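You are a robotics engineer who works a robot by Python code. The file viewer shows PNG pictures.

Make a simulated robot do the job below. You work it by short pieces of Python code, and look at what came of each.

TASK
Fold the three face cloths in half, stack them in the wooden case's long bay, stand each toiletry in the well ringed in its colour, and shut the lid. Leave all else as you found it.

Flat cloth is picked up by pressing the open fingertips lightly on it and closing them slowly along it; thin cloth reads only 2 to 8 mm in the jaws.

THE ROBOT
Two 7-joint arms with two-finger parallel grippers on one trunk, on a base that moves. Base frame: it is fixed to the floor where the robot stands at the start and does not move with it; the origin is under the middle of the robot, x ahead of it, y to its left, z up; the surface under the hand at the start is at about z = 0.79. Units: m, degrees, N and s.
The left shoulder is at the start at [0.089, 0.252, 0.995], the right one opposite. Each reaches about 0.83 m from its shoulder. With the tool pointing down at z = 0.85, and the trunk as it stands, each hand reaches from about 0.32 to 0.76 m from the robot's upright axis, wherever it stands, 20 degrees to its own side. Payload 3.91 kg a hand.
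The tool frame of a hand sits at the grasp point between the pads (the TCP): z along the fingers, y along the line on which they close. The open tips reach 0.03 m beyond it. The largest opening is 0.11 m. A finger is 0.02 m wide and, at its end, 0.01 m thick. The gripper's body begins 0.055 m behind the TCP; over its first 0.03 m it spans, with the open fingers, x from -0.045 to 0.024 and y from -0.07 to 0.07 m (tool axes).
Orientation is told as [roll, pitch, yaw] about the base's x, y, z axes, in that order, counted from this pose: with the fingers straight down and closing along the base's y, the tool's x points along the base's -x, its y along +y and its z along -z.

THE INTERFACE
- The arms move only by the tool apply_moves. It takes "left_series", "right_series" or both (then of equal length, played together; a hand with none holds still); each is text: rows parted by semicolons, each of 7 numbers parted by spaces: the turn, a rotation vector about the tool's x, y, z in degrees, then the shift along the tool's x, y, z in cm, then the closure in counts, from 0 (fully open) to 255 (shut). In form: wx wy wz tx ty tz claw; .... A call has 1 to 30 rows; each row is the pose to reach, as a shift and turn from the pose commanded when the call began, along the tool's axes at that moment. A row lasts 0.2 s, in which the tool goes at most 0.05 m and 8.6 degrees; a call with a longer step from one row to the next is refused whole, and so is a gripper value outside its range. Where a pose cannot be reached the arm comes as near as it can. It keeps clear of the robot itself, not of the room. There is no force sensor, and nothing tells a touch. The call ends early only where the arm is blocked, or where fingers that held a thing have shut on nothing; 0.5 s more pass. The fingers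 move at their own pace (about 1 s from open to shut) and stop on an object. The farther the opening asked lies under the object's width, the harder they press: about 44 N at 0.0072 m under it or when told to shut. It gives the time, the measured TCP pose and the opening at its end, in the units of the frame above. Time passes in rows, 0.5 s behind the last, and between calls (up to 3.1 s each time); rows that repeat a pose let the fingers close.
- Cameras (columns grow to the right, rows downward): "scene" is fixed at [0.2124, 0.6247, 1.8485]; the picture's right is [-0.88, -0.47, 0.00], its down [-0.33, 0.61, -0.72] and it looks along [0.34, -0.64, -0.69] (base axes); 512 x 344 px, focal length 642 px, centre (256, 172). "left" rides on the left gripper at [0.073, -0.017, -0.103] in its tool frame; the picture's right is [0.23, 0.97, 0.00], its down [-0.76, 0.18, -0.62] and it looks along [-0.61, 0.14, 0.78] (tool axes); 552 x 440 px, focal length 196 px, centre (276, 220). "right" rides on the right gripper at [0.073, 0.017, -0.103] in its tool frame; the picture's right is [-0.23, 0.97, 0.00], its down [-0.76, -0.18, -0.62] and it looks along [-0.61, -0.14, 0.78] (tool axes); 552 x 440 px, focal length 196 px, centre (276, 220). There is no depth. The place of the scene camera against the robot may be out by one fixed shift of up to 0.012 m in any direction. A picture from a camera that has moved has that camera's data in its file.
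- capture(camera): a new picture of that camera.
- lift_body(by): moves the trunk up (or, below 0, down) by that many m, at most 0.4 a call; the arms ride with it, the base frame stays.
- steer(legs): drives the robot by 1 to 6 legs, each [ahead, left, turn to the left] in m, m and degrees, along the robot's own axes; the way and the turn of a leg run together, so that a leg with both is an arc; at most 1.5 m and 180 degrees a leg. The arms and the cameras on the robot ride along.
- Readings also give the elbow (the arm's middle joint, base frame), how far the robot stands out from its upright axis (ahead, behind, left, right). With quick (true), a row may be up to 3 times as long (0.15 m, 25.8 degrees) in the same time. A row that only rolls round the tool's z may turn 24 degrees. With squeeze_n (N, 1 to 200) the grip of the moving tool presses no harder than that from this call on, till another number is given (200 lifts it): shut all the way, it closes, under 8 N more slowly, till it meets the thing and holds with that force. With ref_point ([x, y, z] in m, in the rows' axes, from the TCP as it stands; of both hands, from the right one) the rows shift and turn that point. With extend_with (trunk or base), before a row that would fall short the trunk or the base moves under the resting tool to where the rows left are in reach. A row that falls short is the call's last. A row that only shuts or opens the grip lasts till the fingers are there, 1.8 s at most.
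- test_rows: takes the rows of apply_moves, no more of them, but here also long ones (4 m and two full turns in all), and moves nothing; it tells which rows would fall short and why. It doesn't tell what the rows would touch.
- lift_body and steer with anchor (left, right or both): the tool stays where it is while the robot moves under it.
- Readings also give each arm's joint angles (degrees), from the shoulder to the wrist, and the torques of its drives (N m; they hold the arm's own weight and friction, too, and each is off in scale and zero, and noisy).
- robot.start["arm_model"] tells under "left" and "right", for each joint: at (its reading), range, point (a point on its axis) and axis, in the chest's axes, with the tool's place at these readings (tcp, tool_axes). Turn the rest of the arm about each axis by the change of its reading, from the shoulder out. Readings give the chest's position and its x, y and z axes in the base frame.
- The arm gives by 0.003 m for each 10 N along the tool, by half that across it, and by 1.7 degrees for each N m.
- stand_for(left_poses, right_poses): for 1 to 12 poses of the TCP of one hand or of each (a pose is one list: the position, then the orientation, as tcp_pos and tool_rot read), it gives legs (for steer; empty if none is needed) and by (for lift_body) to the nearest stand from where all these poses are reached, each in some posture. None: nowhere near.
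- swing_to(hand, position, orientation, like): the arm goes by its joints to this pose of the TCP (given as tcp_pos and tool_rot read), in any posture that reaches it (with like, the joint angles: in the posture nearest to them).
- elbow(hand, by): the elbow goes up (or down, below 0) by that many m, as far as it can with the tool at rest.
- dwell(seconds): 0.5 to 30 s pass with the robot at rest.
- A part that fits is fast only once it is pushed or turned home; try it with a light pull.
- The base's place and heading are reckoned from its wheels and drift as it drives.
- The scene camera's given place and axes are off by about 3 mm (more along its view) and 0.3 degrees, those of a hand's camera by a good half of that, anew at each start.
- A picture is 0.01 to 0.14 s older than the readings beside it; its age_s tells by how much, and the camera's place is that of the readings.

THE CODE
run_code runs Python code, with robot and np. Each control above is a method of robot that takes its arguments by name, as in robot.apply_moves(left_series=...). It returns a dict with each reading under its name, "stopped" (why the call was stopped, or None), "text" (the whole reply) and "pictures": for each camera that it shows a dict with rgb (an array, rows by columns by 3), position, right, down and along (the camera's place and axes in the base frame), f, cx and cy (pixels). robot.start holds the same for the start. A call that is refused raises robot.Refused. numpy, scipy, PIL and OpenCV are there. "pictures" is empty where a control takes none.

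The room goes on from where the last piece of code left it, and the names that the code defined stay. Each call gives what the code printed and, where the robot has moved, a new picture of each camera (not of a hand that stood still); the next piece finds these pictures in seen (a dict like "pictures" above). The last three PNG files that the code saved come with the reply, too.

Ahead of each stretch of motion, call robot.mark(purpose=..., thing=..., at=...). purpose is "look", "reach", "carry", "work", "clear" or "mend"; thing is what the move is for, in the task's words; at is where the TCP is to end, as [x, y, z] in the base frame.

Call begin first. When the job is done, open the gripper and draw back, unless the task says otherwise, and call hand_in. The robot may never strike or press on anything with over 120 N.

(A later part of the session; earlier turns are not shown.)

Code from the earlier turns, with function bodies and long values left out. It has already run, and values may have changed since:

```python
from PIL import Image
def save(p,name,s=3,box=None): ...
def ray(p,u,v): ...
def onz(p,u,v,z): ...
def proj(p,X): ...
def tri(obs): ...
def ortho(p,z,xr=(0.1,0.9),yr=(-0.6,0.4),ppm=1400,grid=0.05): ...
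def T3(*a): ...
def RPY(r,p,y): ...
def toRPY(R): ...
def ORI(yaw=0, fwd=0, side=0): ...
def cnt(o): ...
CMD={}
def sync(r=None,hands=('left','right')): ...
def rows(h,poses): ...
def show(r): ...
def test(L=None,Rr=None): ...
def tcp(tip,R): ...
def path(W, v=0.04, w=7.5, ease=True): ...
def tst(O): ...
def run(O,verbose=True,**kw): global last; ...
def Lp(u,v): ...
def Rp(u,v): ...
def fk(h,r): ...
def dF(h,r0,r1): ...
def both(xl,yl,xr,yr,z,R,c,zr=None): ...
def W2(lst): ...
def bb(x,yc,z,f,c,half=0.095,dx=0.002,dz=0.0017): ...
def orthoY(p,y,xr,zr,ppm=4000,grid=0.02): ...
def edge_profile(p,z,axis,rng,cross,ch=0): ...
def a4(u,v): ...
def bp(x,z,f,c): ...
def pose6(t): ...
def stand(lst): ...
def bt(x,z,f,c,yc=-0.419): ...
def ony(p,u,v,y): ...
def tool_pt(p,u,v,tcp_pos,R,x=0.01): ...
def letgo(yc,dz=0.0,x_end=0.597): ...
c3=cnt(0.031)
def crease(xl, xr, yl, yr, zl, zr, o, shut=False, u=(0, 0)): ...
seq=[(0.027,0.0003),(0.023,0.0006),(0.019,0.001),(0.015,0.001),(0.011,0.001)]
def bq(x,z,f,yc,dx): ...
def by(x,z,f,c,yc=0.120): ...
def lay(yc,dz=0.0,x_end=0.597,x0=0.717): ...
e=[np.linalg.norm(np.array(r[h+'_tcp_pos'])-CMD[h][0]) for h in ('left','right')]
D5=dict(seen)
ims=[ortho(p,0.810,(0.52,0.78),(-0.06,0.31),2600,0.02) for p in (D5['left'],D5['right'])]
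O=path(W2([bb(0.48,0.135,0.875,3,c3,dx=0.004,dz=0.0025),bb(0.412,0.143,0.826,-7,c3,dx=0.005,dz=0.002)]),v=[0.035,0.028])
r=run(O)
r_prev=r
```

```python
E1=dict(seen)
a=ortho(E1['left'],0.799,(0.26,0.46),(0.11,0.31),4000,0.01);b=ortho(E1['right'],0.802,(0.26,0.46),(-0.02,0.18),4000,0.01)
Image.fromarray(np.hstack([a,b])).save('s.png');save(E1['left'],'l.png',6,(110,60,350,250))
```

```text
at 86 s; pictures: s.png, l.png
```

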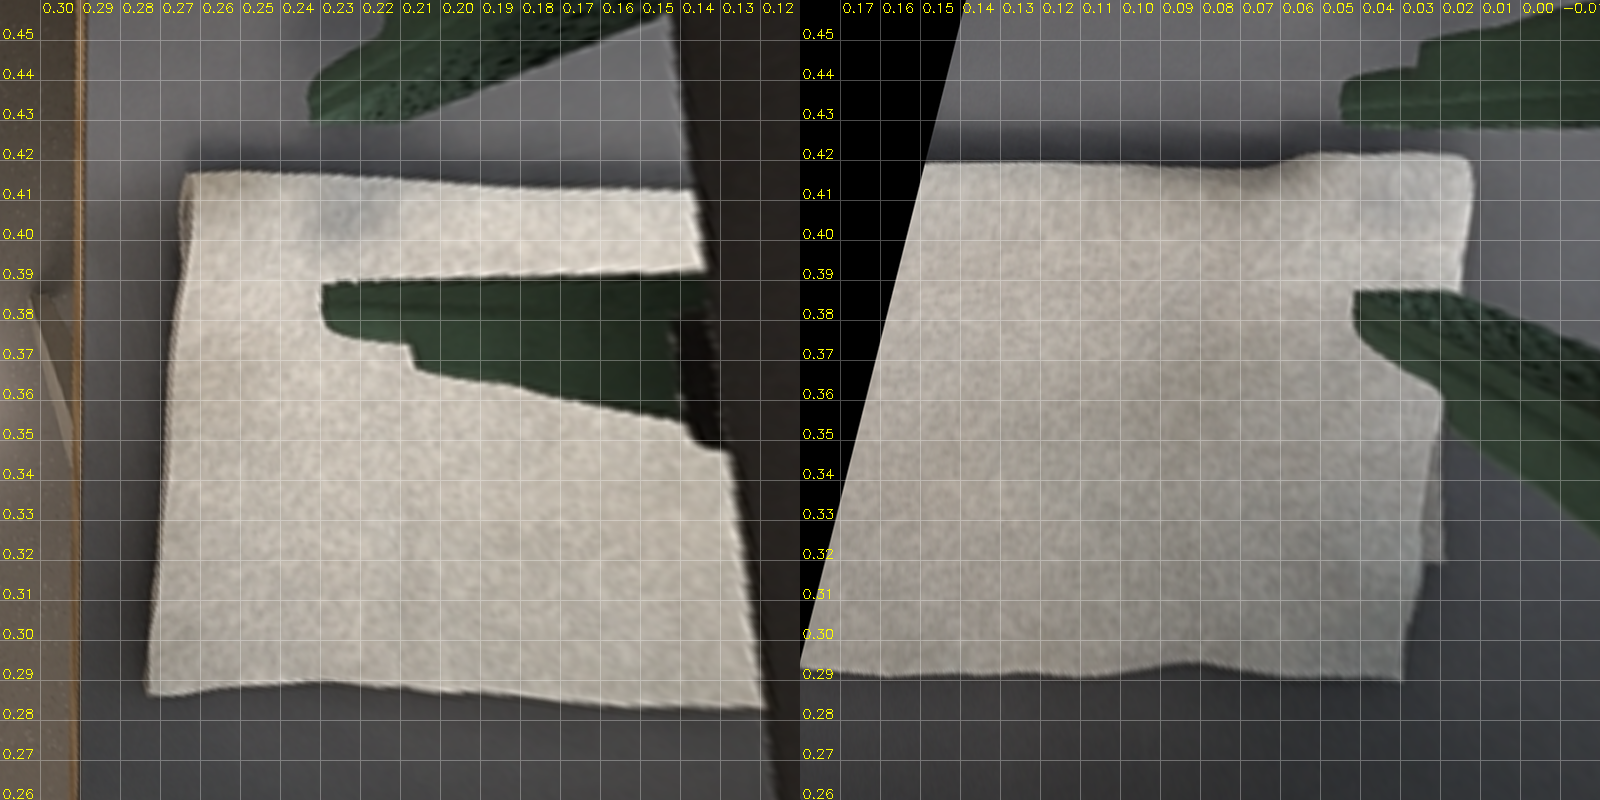

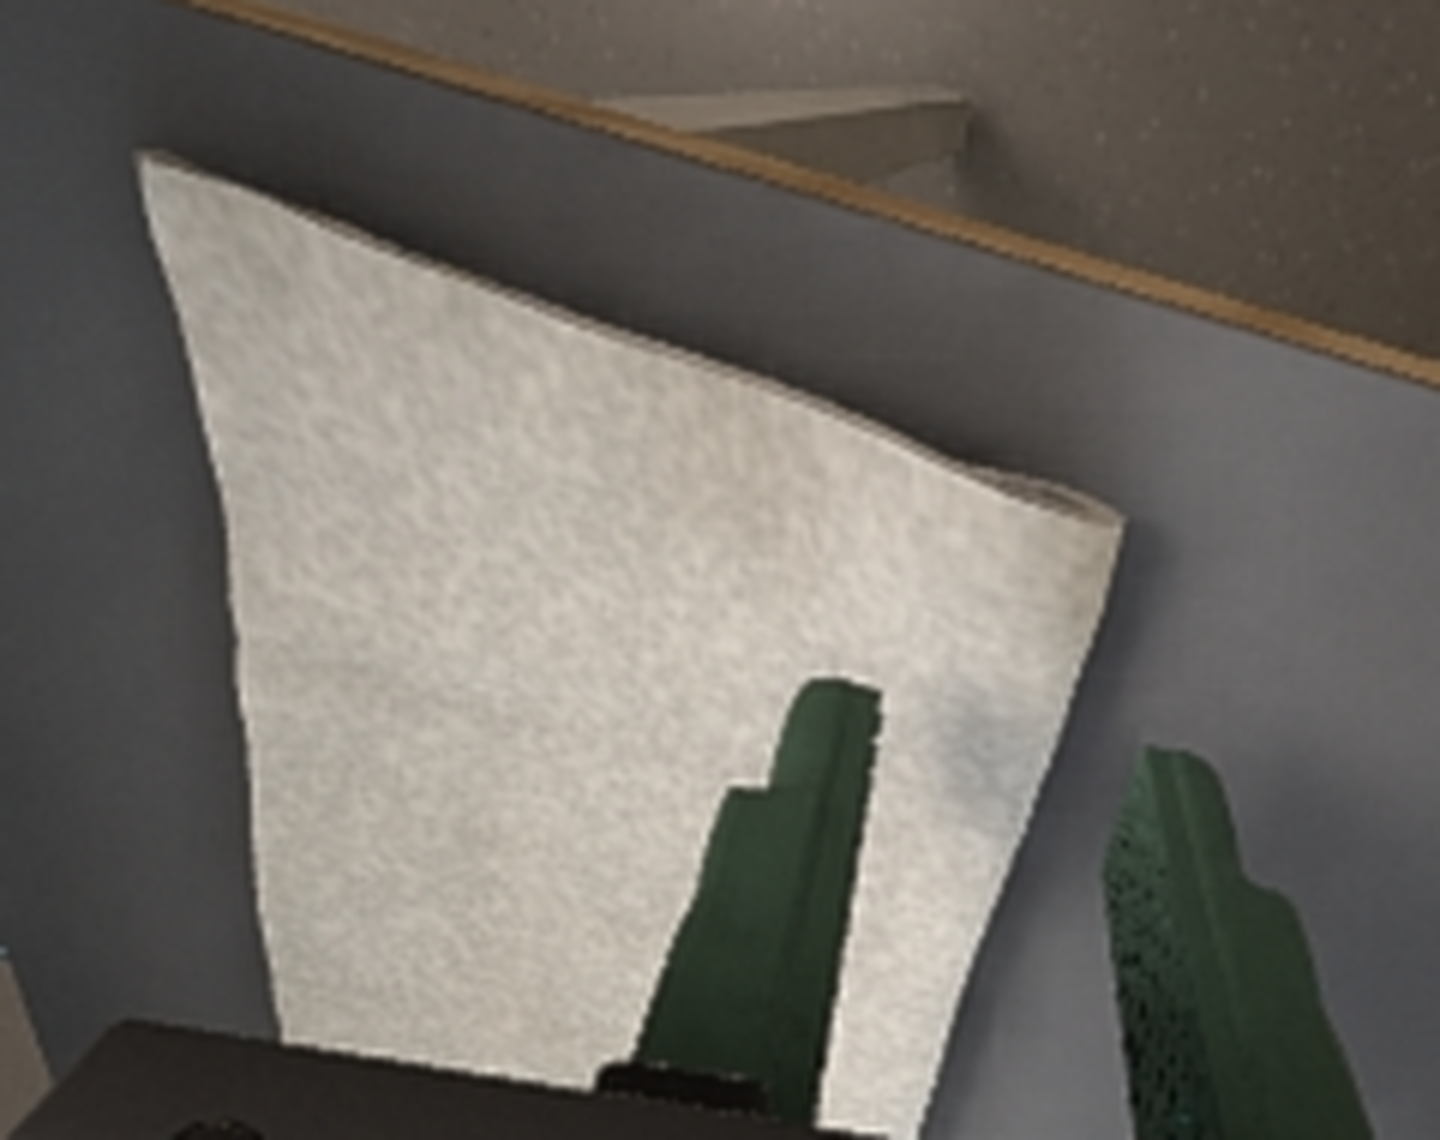

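```python
robot.mark(purpose="reach",thing="white face cloth",at=[0.405,0.142,0.823])
G=(0.396,0.399,0.238,0.048)
O=path(W2([crease(*G,0.807,0.8085,0.031),crease(*G,0.7932,0.7947,0.031)]),v=[0.02,0.005])
r=run(O)
for h in ('left','right'): print(h,dF(h,r_prev,r))
e=[r[h+'_tcp_pos'][2]-CMD[h][0][2] for h in ('left','right')]
if min(e)>0.0002 and max(e)<0.003:
    lst=[crease(*G,0.7932-d,0.7947-d,o,u=(-0.001*k/4,0.004*k/4)) for k,(o,d) in enumerate(seq)]+[crease(*G,0.7922,0.7937,0.008,True,u=(-0.001,0.004))]*2
    r=run(W2(lst))
```

```text
left tcp [0.4153, 0.2367, 0.8221] err mm [ 0.3 -1.3  1. ] rot [-7.1, 0.0, -89.9] open 0.0319 
   q [127.2, 56.5, -88.6, 125.6, 98.7, -94.1, -20.1] tau [11.76, -0.58, 7.29, 0.53, -0.02, 0.05, -0.06]
right tcp [0.4175, 0.0471, 0.8236] err mm [-0.5 -0.9  1. ] rot [-7.0, -0.2, -89.9] open 0.0317 
   q [135.4, 6.2, -97.0, 99.2, -74.6, 82.8, 0.6] tau [17.01, 0.51, 6.49, -1.4, 0.09, -0.17, -0.06]
left [ 1.7541 -0.226   1.2356]
right [0.243  0.1166 3.6524]
left tcp [0.4033, 0.2363, 0.8229] err mm [ 0.7 -1.7  1.4] rot [-6.8, 0.0, -89.8] open 0.004 
   q [128.3, 57.5, -89.5, 128.3, 99.0, -93.3, -18.4] tau [11.0, -0.19, 6.31, 0.58, 0.13, -0.35, -0.19]
right tcp [0.4102, 0.0474, 0.8258] err mm [-0.4 -0.6  2.8] rot [-6.9, 0.1, -90.0] open 0.0042 
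   q [135.6, 6.4, -96.6, 100.8, -74.6, 82.5, 2.0] tau [15.57, 1.31, 5.8, -0.86, 0.15, -0.14, -0.1]
at 89 s; pictures: scene, right, left
```

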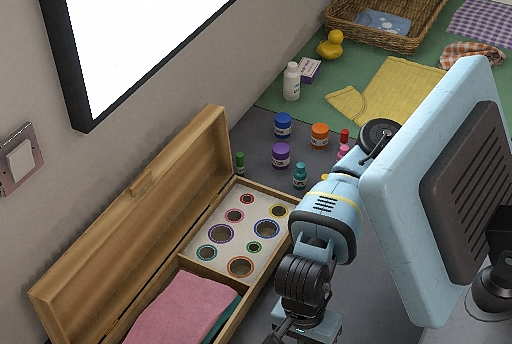

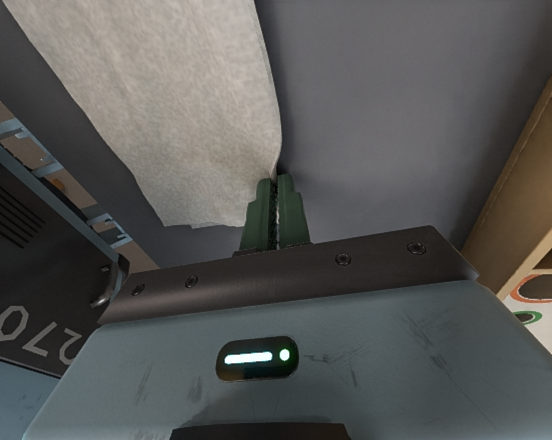

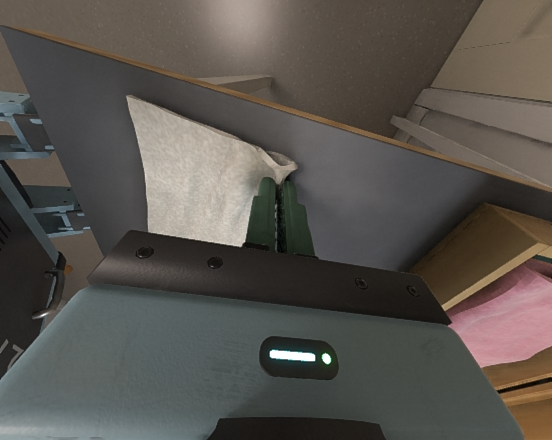

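```python
E2=dict(seen)
a=ortho(E2['left'],0.799,(0.26,0.46),(0.11,0.31),4000,0.01);b=ortho(E2['right'],0.802,(0.26,0.46),(-0.02,0.18),4000,0.01)
Image.fromarray(np.hstack([a,b])).save('s.png');save(E2['left'],'l.png',6,(90,70,350,240))
```

```text
at 89 s; pictures: s.png, l.png
```

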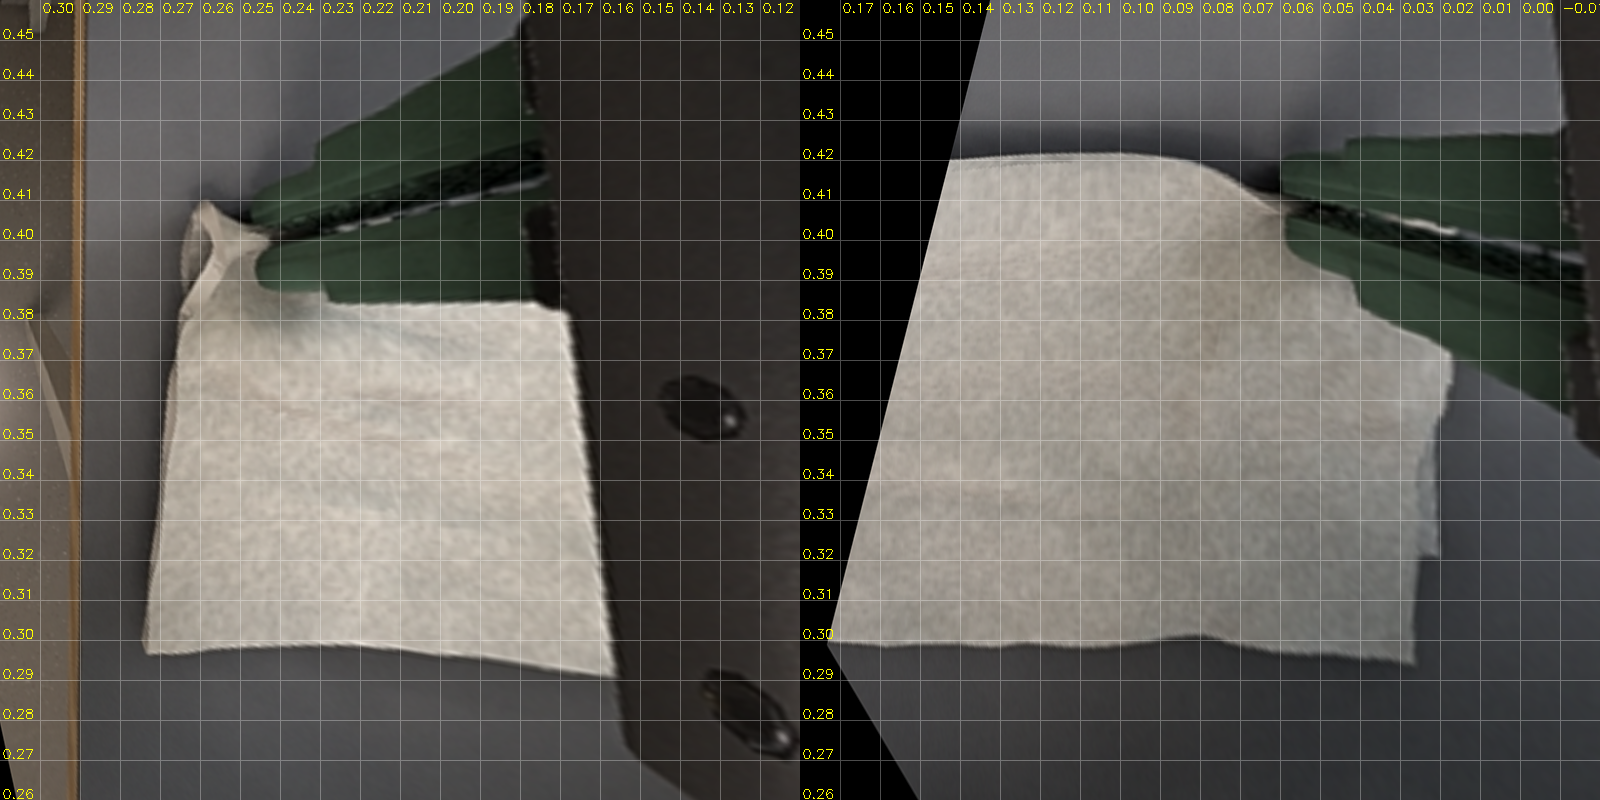

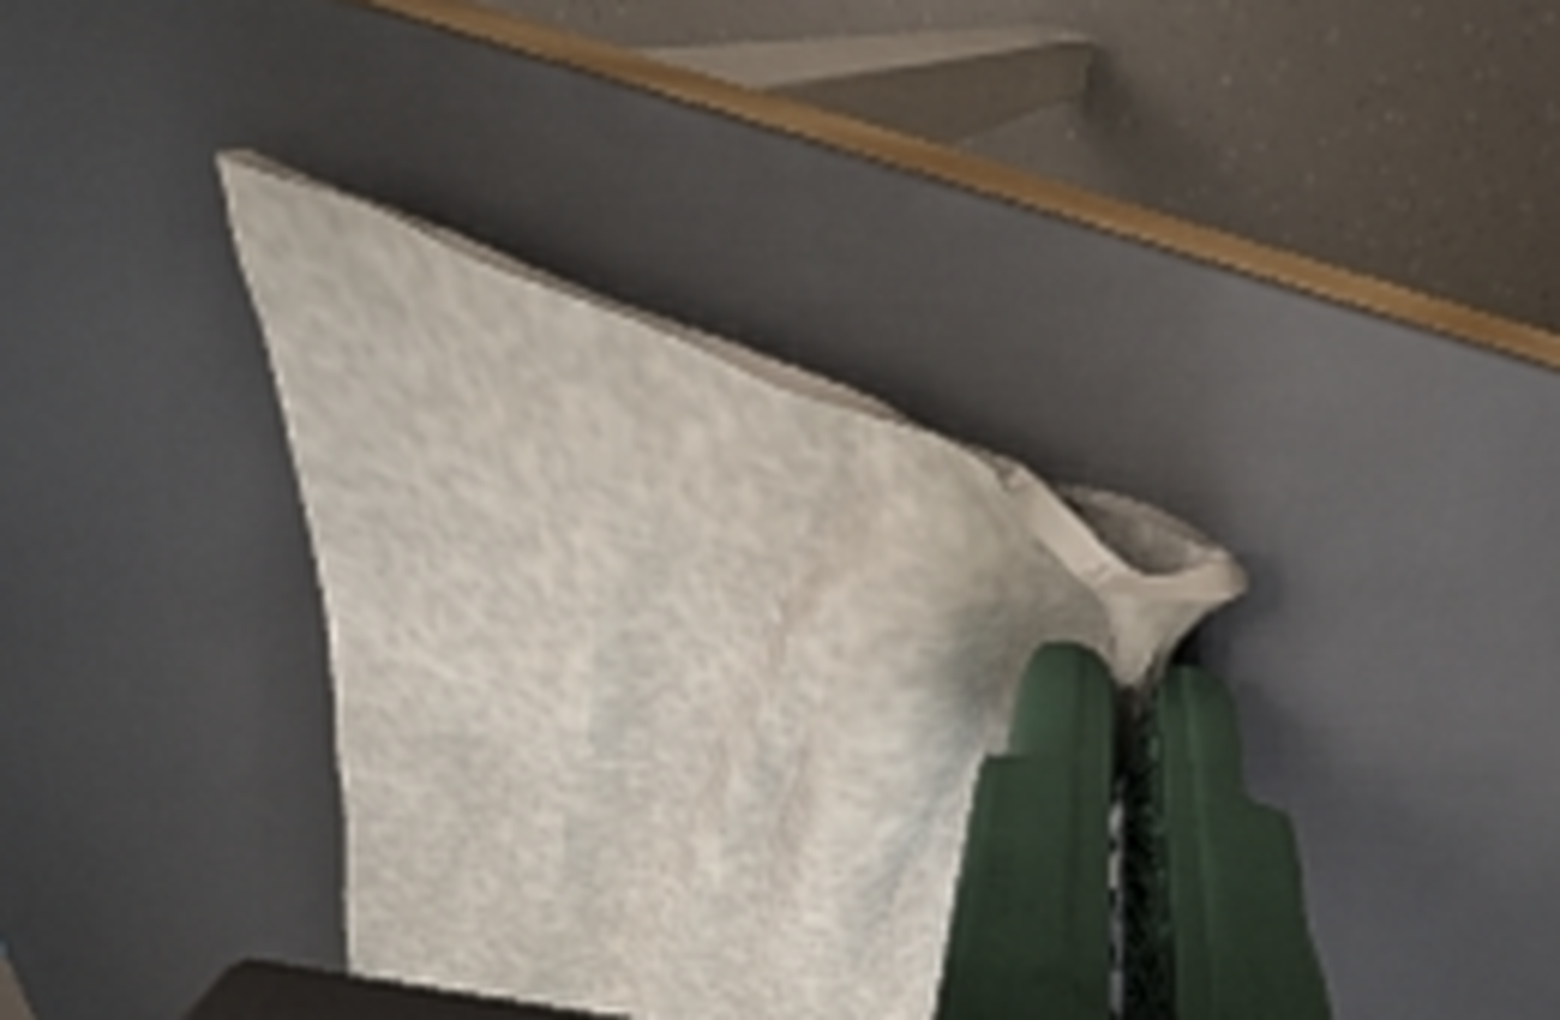

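```python
robot.mark(purpose="carry",thing="white face cloth",at=[0.696,0.118,0.985])
O=path(W2([bq(0.398,0.835,-5,0.143,0.007),bq(0.395,0.912,0,0.140,0.005),bq(0.47,0.966,9,0.130,0.003)]),v=[0.018,0.024,0.03])
tst(O);r=run(O)
```

```text
rows 10
every row is in reach
left tcp [0.4639, 0.2232, 0.9959] err mm [ 0.1 -1.8  0.3] rot [8.9, 0.0, -90.1] open 0.004 
   q [145.5, 50.0, -78.9, 115.9, 105.0, -104.2, -21.3] tau [13.18, -2.08, 7.45, -1.77, -0.31, -0.1, -0.1]
right tcp [0.4665, 0.0335, 0.9985] err mm [-0.3 -1.5  0.4] rot [9.2, 0.1, -89.9] open 0.004 
   q [152.5, 8.1, -87.5, 92.5, -72.5, 93.9, -5.0] tau [17.89, 2.26, 6.18, -3.39, -0.28, -0.01, -0.1]
at 92 s; pictures: scene, right, left
```

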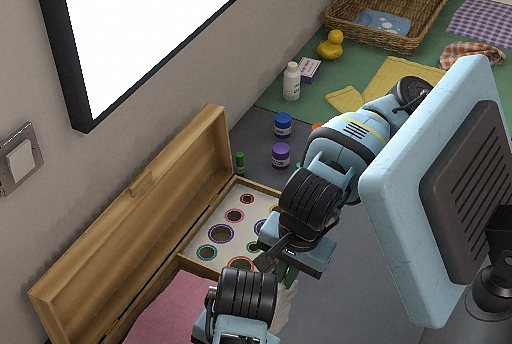

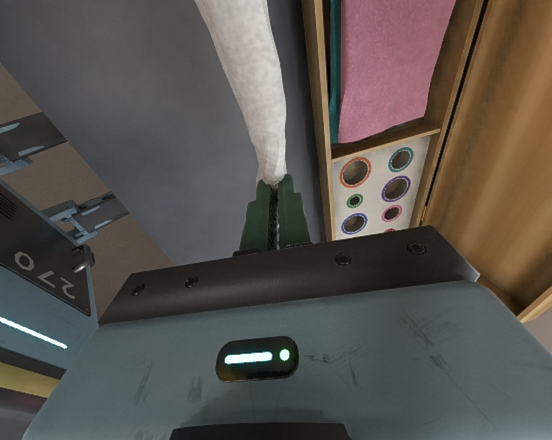

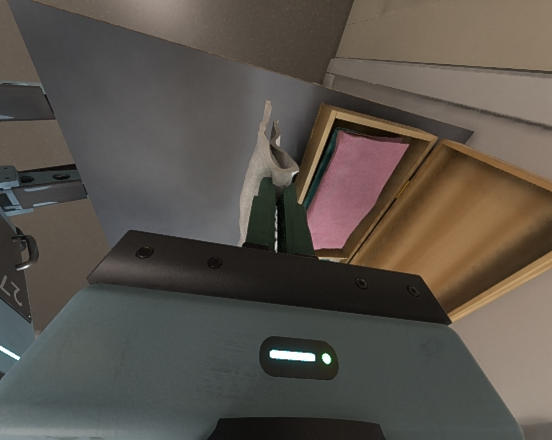

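```python
E3=dict(seen)
save(E3['left'],'l.png',8,(210,80,360,230));save(E3['right'],'r.png',5,(170,0,380,230))
```

```text
at 92 s; pictures: l.png, r.png
```

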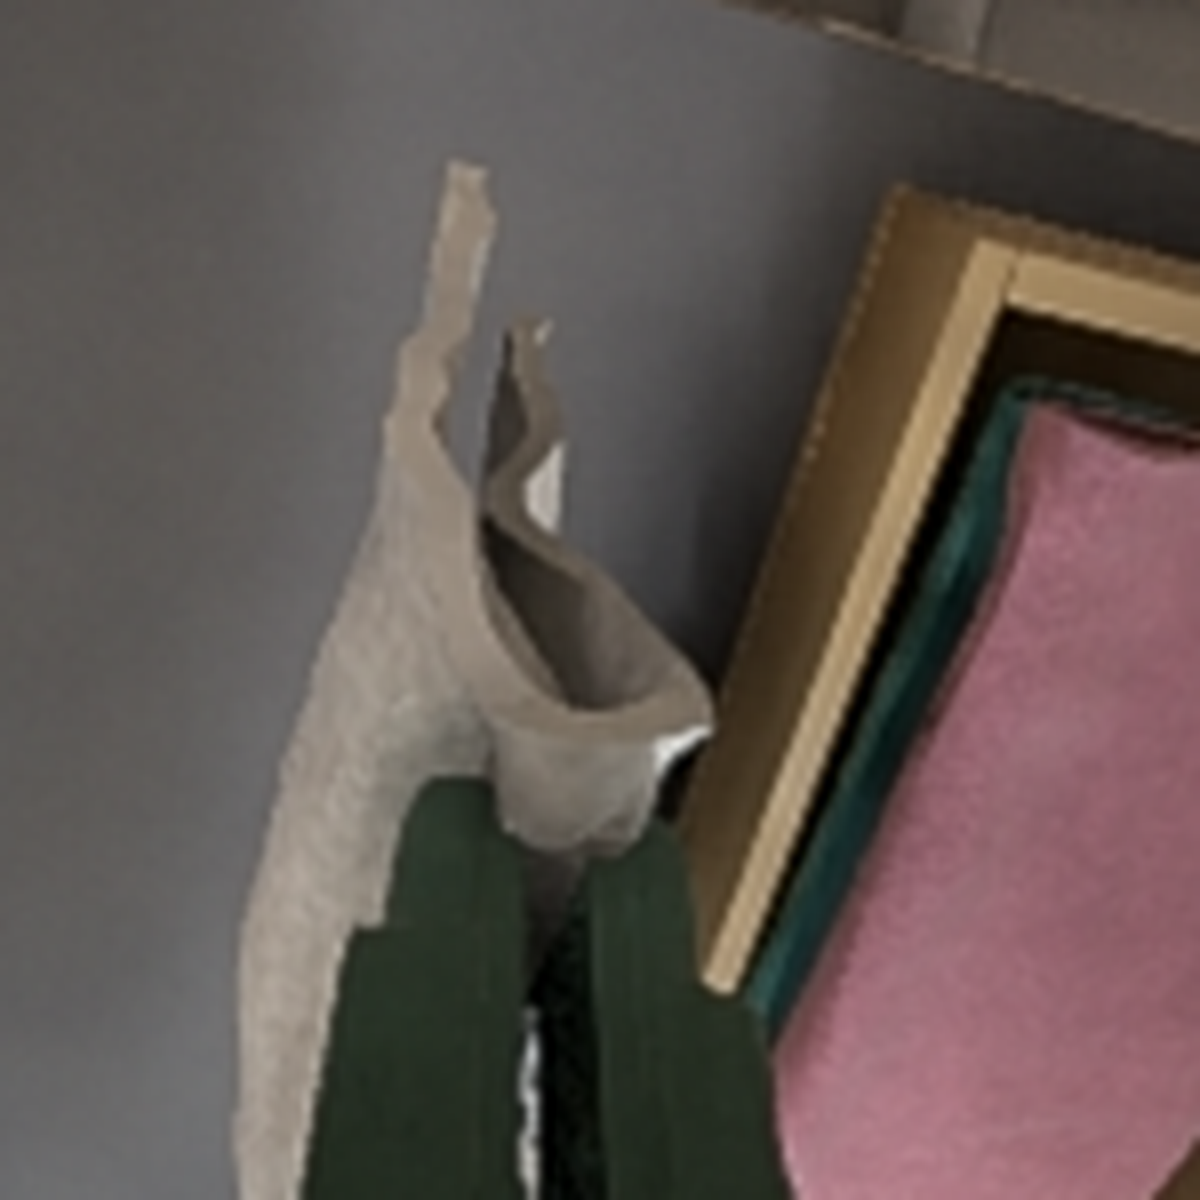

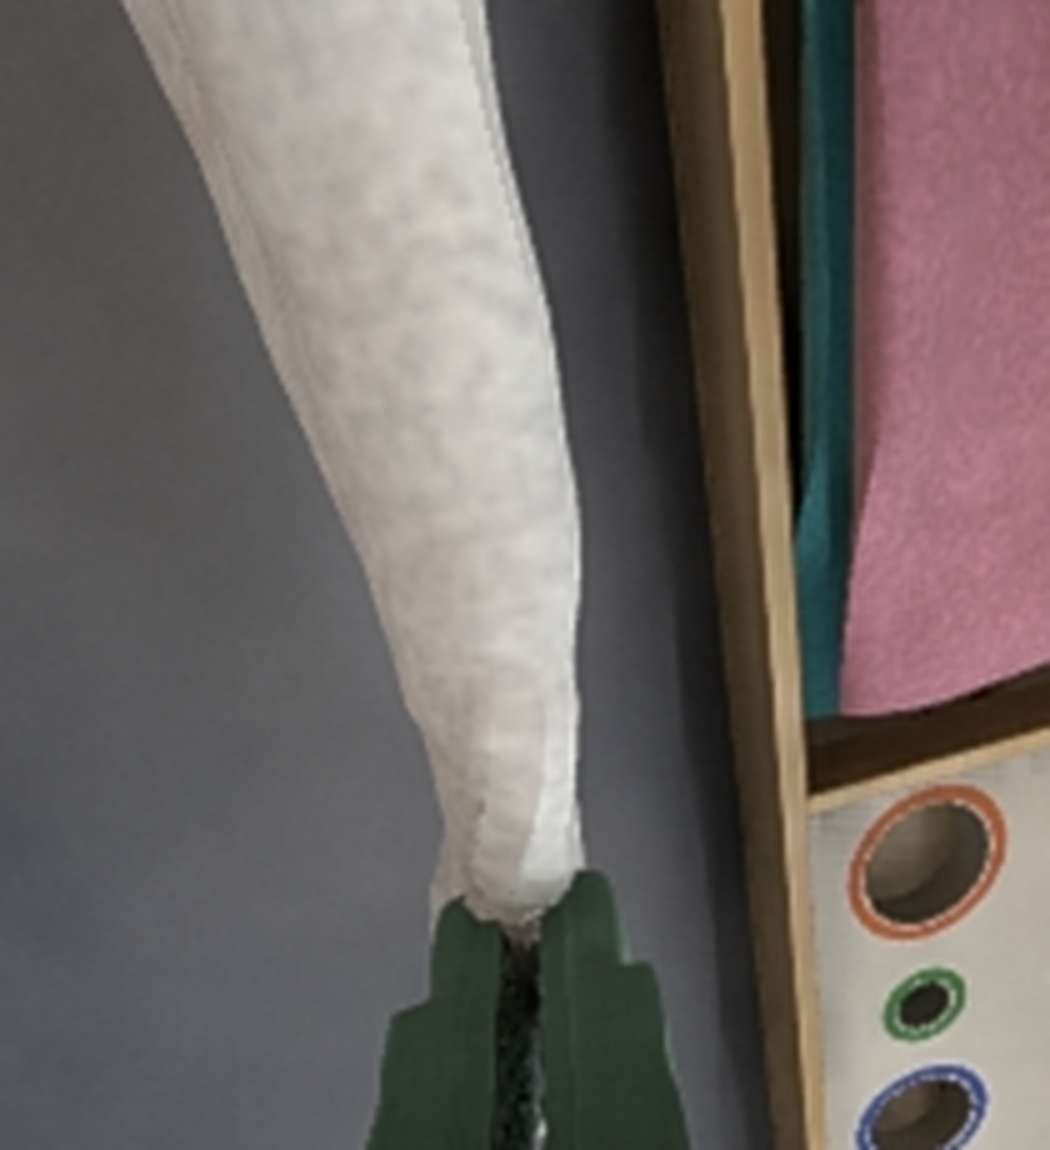

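```python
robot.mark(purpose="carry",thing="white face cloth",at=[0.578,0.117,0.852])
O=path(W2([bq(0.57,0.976,20,0.121,0.003),bq(0.665,0.974,29,0.117,0.003),bq(0.711,0.960,32,0.117,0.003)]+lay(0.117,0.015,0.591,0.717)),v=[0.03,0.028,0.016,0.009,0.008,0.009,0.013,0.016,0.016,0.012])
tst(O);r=run(O)
e=[np.linalg.norm(np.array(r[h+'_tcp_pos'])-CMD[h][0]) for h in ('left','right')]
if max(e)<0.0035:
    robot.mark(purpose="clear",thing="white face cloth",at=[0.555,0.117,0.92])
    r=run(W2(letgo(0.117,0.015,0.591)))
```

```text
rows 26
every row is in reach
left tcp [0.5759, 0.2101, 0.8517] err mm [-0.4 -1.9  0.7] rot [26.2, 0.0, -90.0] open 0.004 
   q [128.6, 47.7, -88.7, 113.3, 68.8, -81.8, -22.6] tau [14.56, -0.32, 8.2, -0.2, -0.19, 0.01, -0.03]
right tcp [0.5793, 0.0212, 0.854] err mm [-0.  -0.8  0.5] rot [26.3, 0.0, -90.0] open 0.004 
   q [140.3, 8.6, -102.5, 91.9, -102.6, 76.2, -4.3] tau [19.2, 0.9, 6.93, -2.28, -0.1, 0.1, -0.08]
left tcp [0.5527, 0.2105, 0.9196] err mm [-0.  -1.5 -0.1] rot [17.1, 0.0, -89.8] open 0.0319 
   q [136.2, 46.0, -84.5, 109.3, 85.7, -92.3, -26.5] tau [15.33, -1.43, 8.36, -0.92, -0.39, 0.12, -0.1]
right tcp [0.5556, 0.0214, 0.9225] err mm [-0.1 -0.6  0.3] rot [16.9, 0.2, -90.1] open 0.0319 
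   q [145.5, 8.7, -95.9, 87.7, -87.2, 84.4, -11.5] tau [19.08, 1.24, 6.92, -2.13, -0.34, -0.17, 0.04]
at 100 s; pictures: scene, right, left
```

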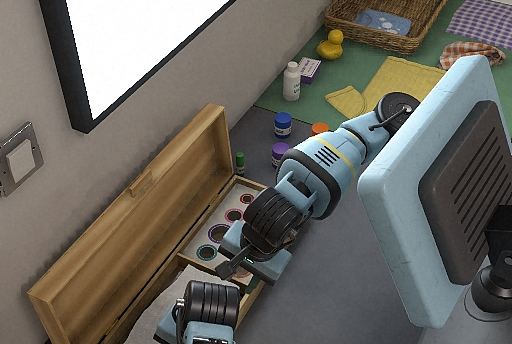

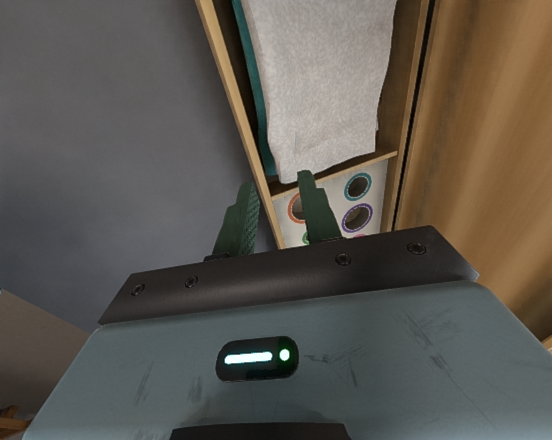

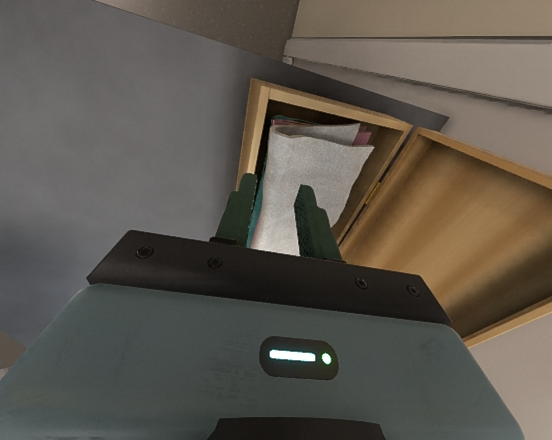

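```python
E5=dict(seen)
ims=[ortho(p,0.817,(0.52,0.78),(-0.06,0.31),2600,0.02) for p in (E5['left'],E5['right'])]
Image.fromarray(np.vstack(ims)).save('s.png')
save(E5['left'],'l.png',6,(220,70,440,270));save(E5['right'],'r.png',5,(190,0,440,240))
```

```text
at 100 s; pictures: s.png, l.png, r.png
```

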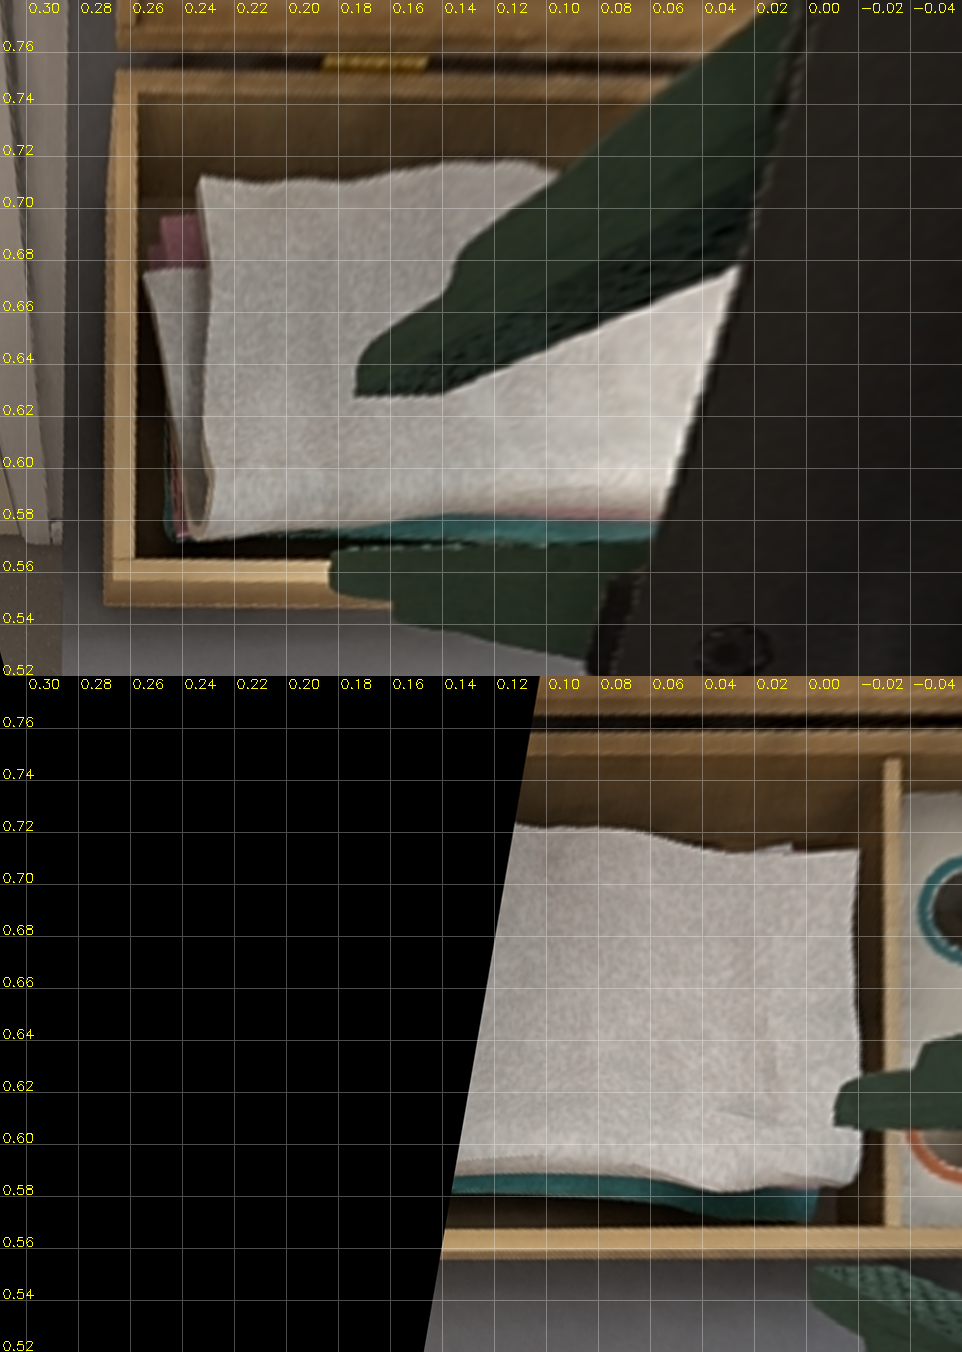

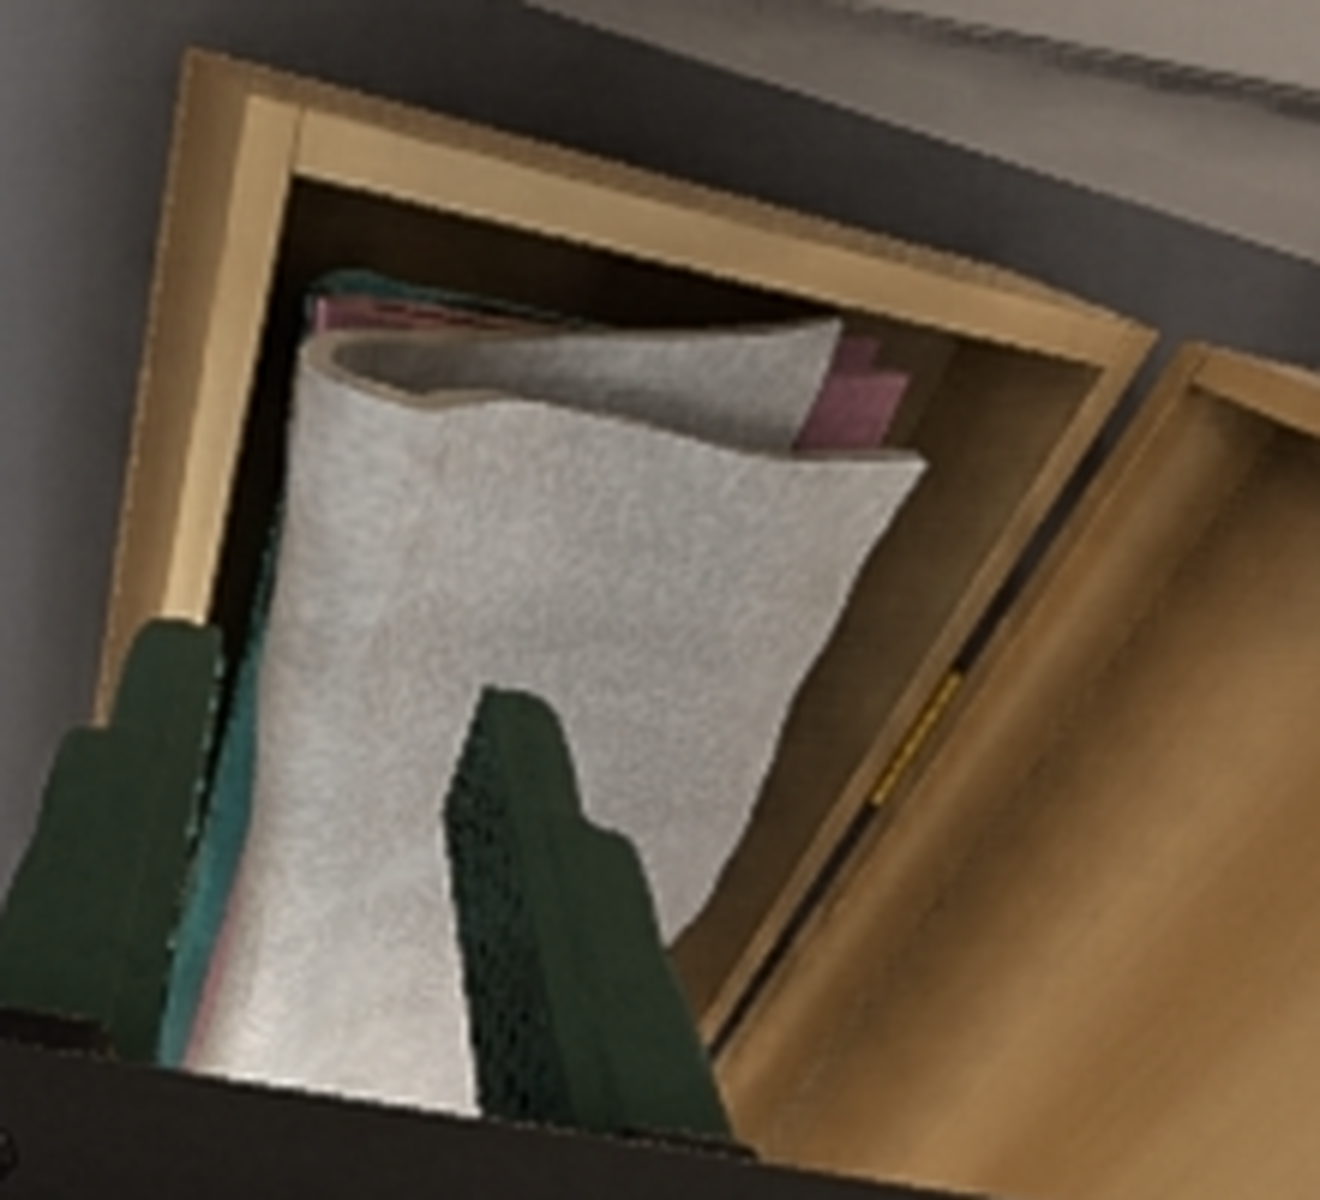

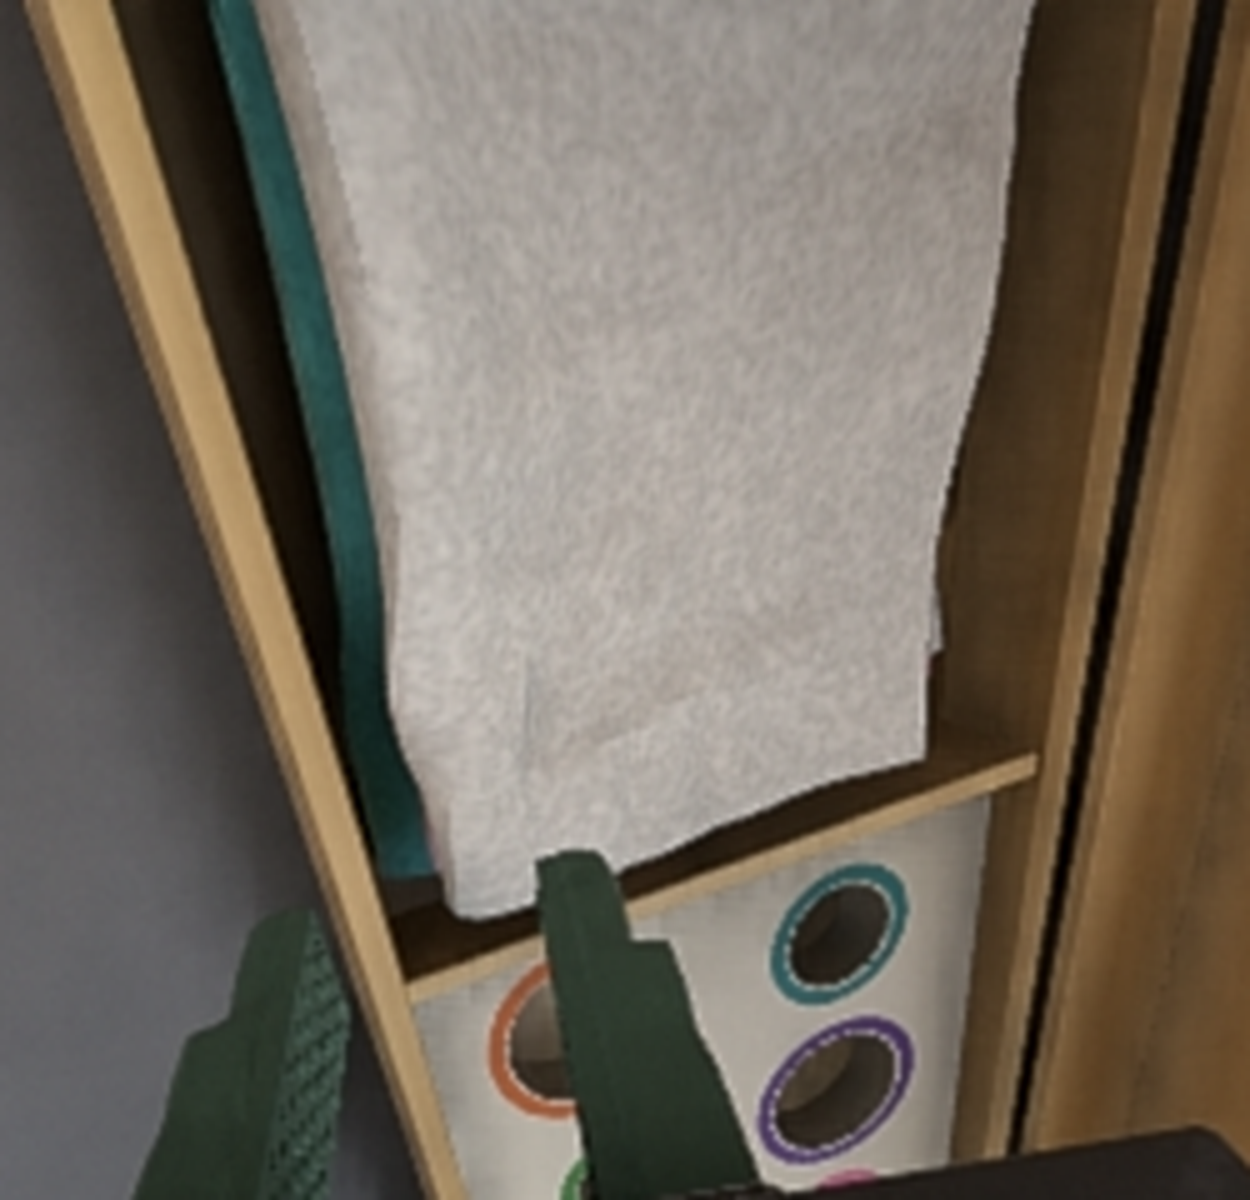

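```python
robot.mark(purpose="mend",thing="white face cloth",at=[0.665,0.200,0.84])
def one(x,y,z,yaw,f,c): 
    R=ORI(yaw,f);return (tcp([x,y,z],R),R,c)
c4=cnt(0.04)
O=path({'left':[one(0.63,0.203,0.868,-92,6,c4),one(0.664,0.200,0.826,-93,0,c4),one(0.665,0.200,0.811,-93,0,c4)]},v=[0.03,0.02,0.006])
tst(O);r=run(O)
```

```text
rows 9
every row is in reach
left tcp [0.6647, 0.1988, 0.8434] err mm [-0.3 -1.2  2.4] rot [0.1, 0.0, -93.0] open 0.0399 
   q [128.3, 25.3, -87.9, 63.6, 90.5, -93.7, -54.3] tau [18.43, -1.11, 6.29, 0.07, -0.2, 0.05, -0.14]
at 102 s; pictures: scene, left
```

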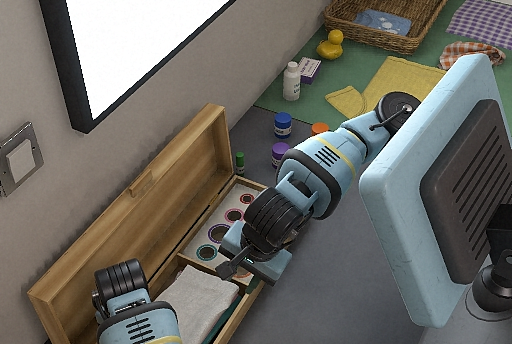

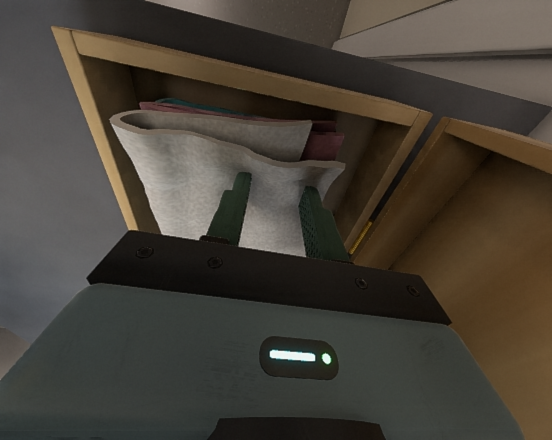

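```python
F1=dict(seen)
save(F1['left'],'l.png',5,(90,60,400,250))
Image.fromarray(ortho(F1['left'],0.815,(0.54,0.76),(0.12,0.29),5000,0.01)).save('s.png')
e5=E5['left'];f1=F1['left']
print('top corner',tri([(e5,220+928/6,70+462/6),(f1,345,165)]))
print('bottom corner',tri([(e5,220+840/6,70+321/6),(f1,312,122)]))
print('crease',tri([(e5,220+300/6,70+358/6),(f1,110,120)]))
print('rim corner',tri([(e5,220+291/6,70+175/6),(f1,78,52)]))
```

```text
top corner (array([0.703 , 0.2332, 0.8272]), [0.0026, 0.0026])
bottom corner (array([0.6781, 0.2516, 0.8134]), [0.0029, 0.0029])
crease (array([0.5677, 0.2352, 0.8318]), [0.0013, 0.0013])
rim corner (array([0.5614, 0.2603, 0.8298]), [0.0006, 0.0006])
at 102 s; pictures: l.png, s.png
```

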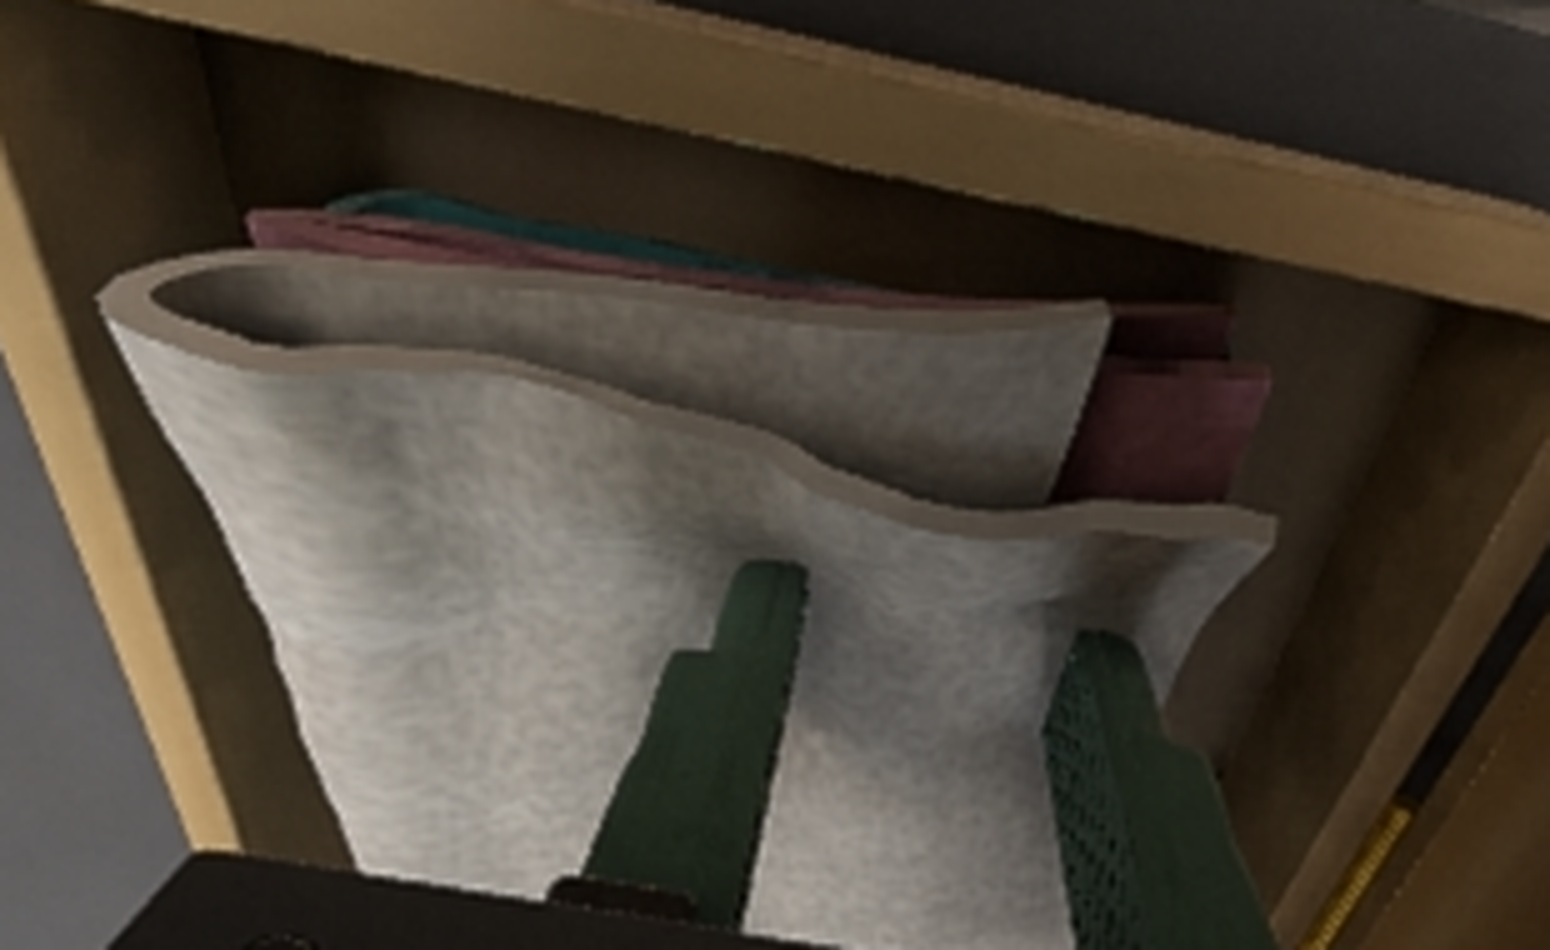

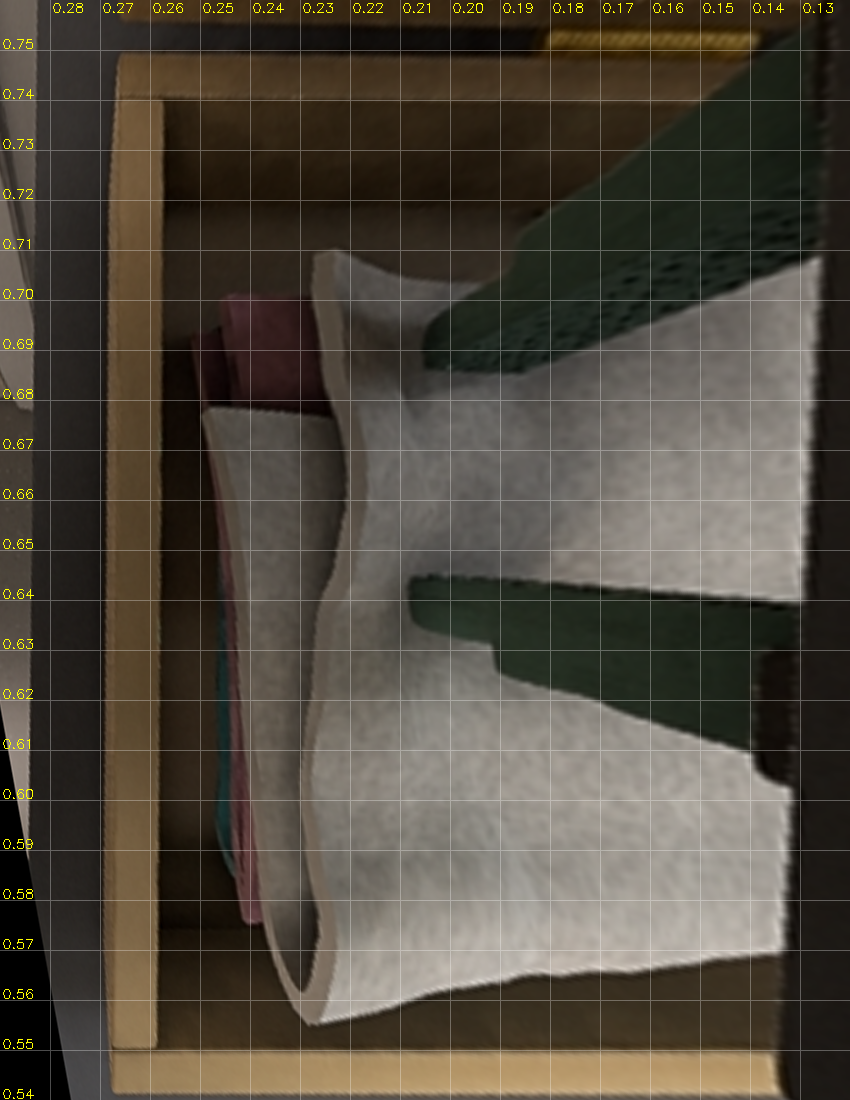

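```python
robot.mark(purpose="mend",thing="white face cloth",at=[0.658,0.213,0.844])
O={'left':[one(0.665,0.200,0.8138,-93,0,c4)]+[one(0.665-0.007*s,0.200+0.013*s,0.8138,-93+4*s,0,c4) for s in (0.15,0.35,0.6,0.85,1.0)]}
r=run(O)
```

```text
left tcp [0.6583, 0.2109, 0.8456] err mm [ 0.3 -2.1  1.8] rot [0.2, 0.0, -89.0] open 0.0399 
   q [128.3, 27.9, -87.4, 66.7, 90.4, -94.1, -49.8] tau [18.59, 0.48, 6.38, 0.34, -0.2, -0.27, -0.11]
at 103 s; pictures: scene, left
```

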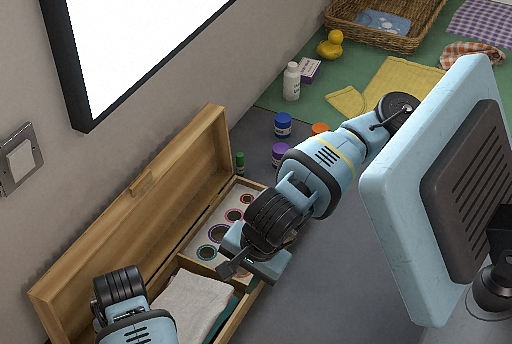

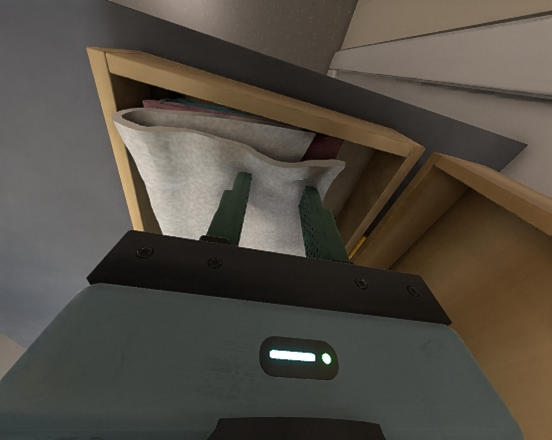

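```python
F2=dict(seen)
save(F2['left'],'l.png',5,(90,60,400,250))
Image.fromarray(np.hstack([ortho(p,0.815,(0.54,0.76),(0.14,0.29),5000,0.01) for p in (F1['left'],F2['left'])])).save('s.png')
a=F1['scene']['rgb'][250:344,150:270];b=F2['scene']['rgb'][250:344,150:270];save(np.hstack([a,b]),'r.png',6)
```

```text
at 103 s; pictures: l.png, s.png, r.png
```

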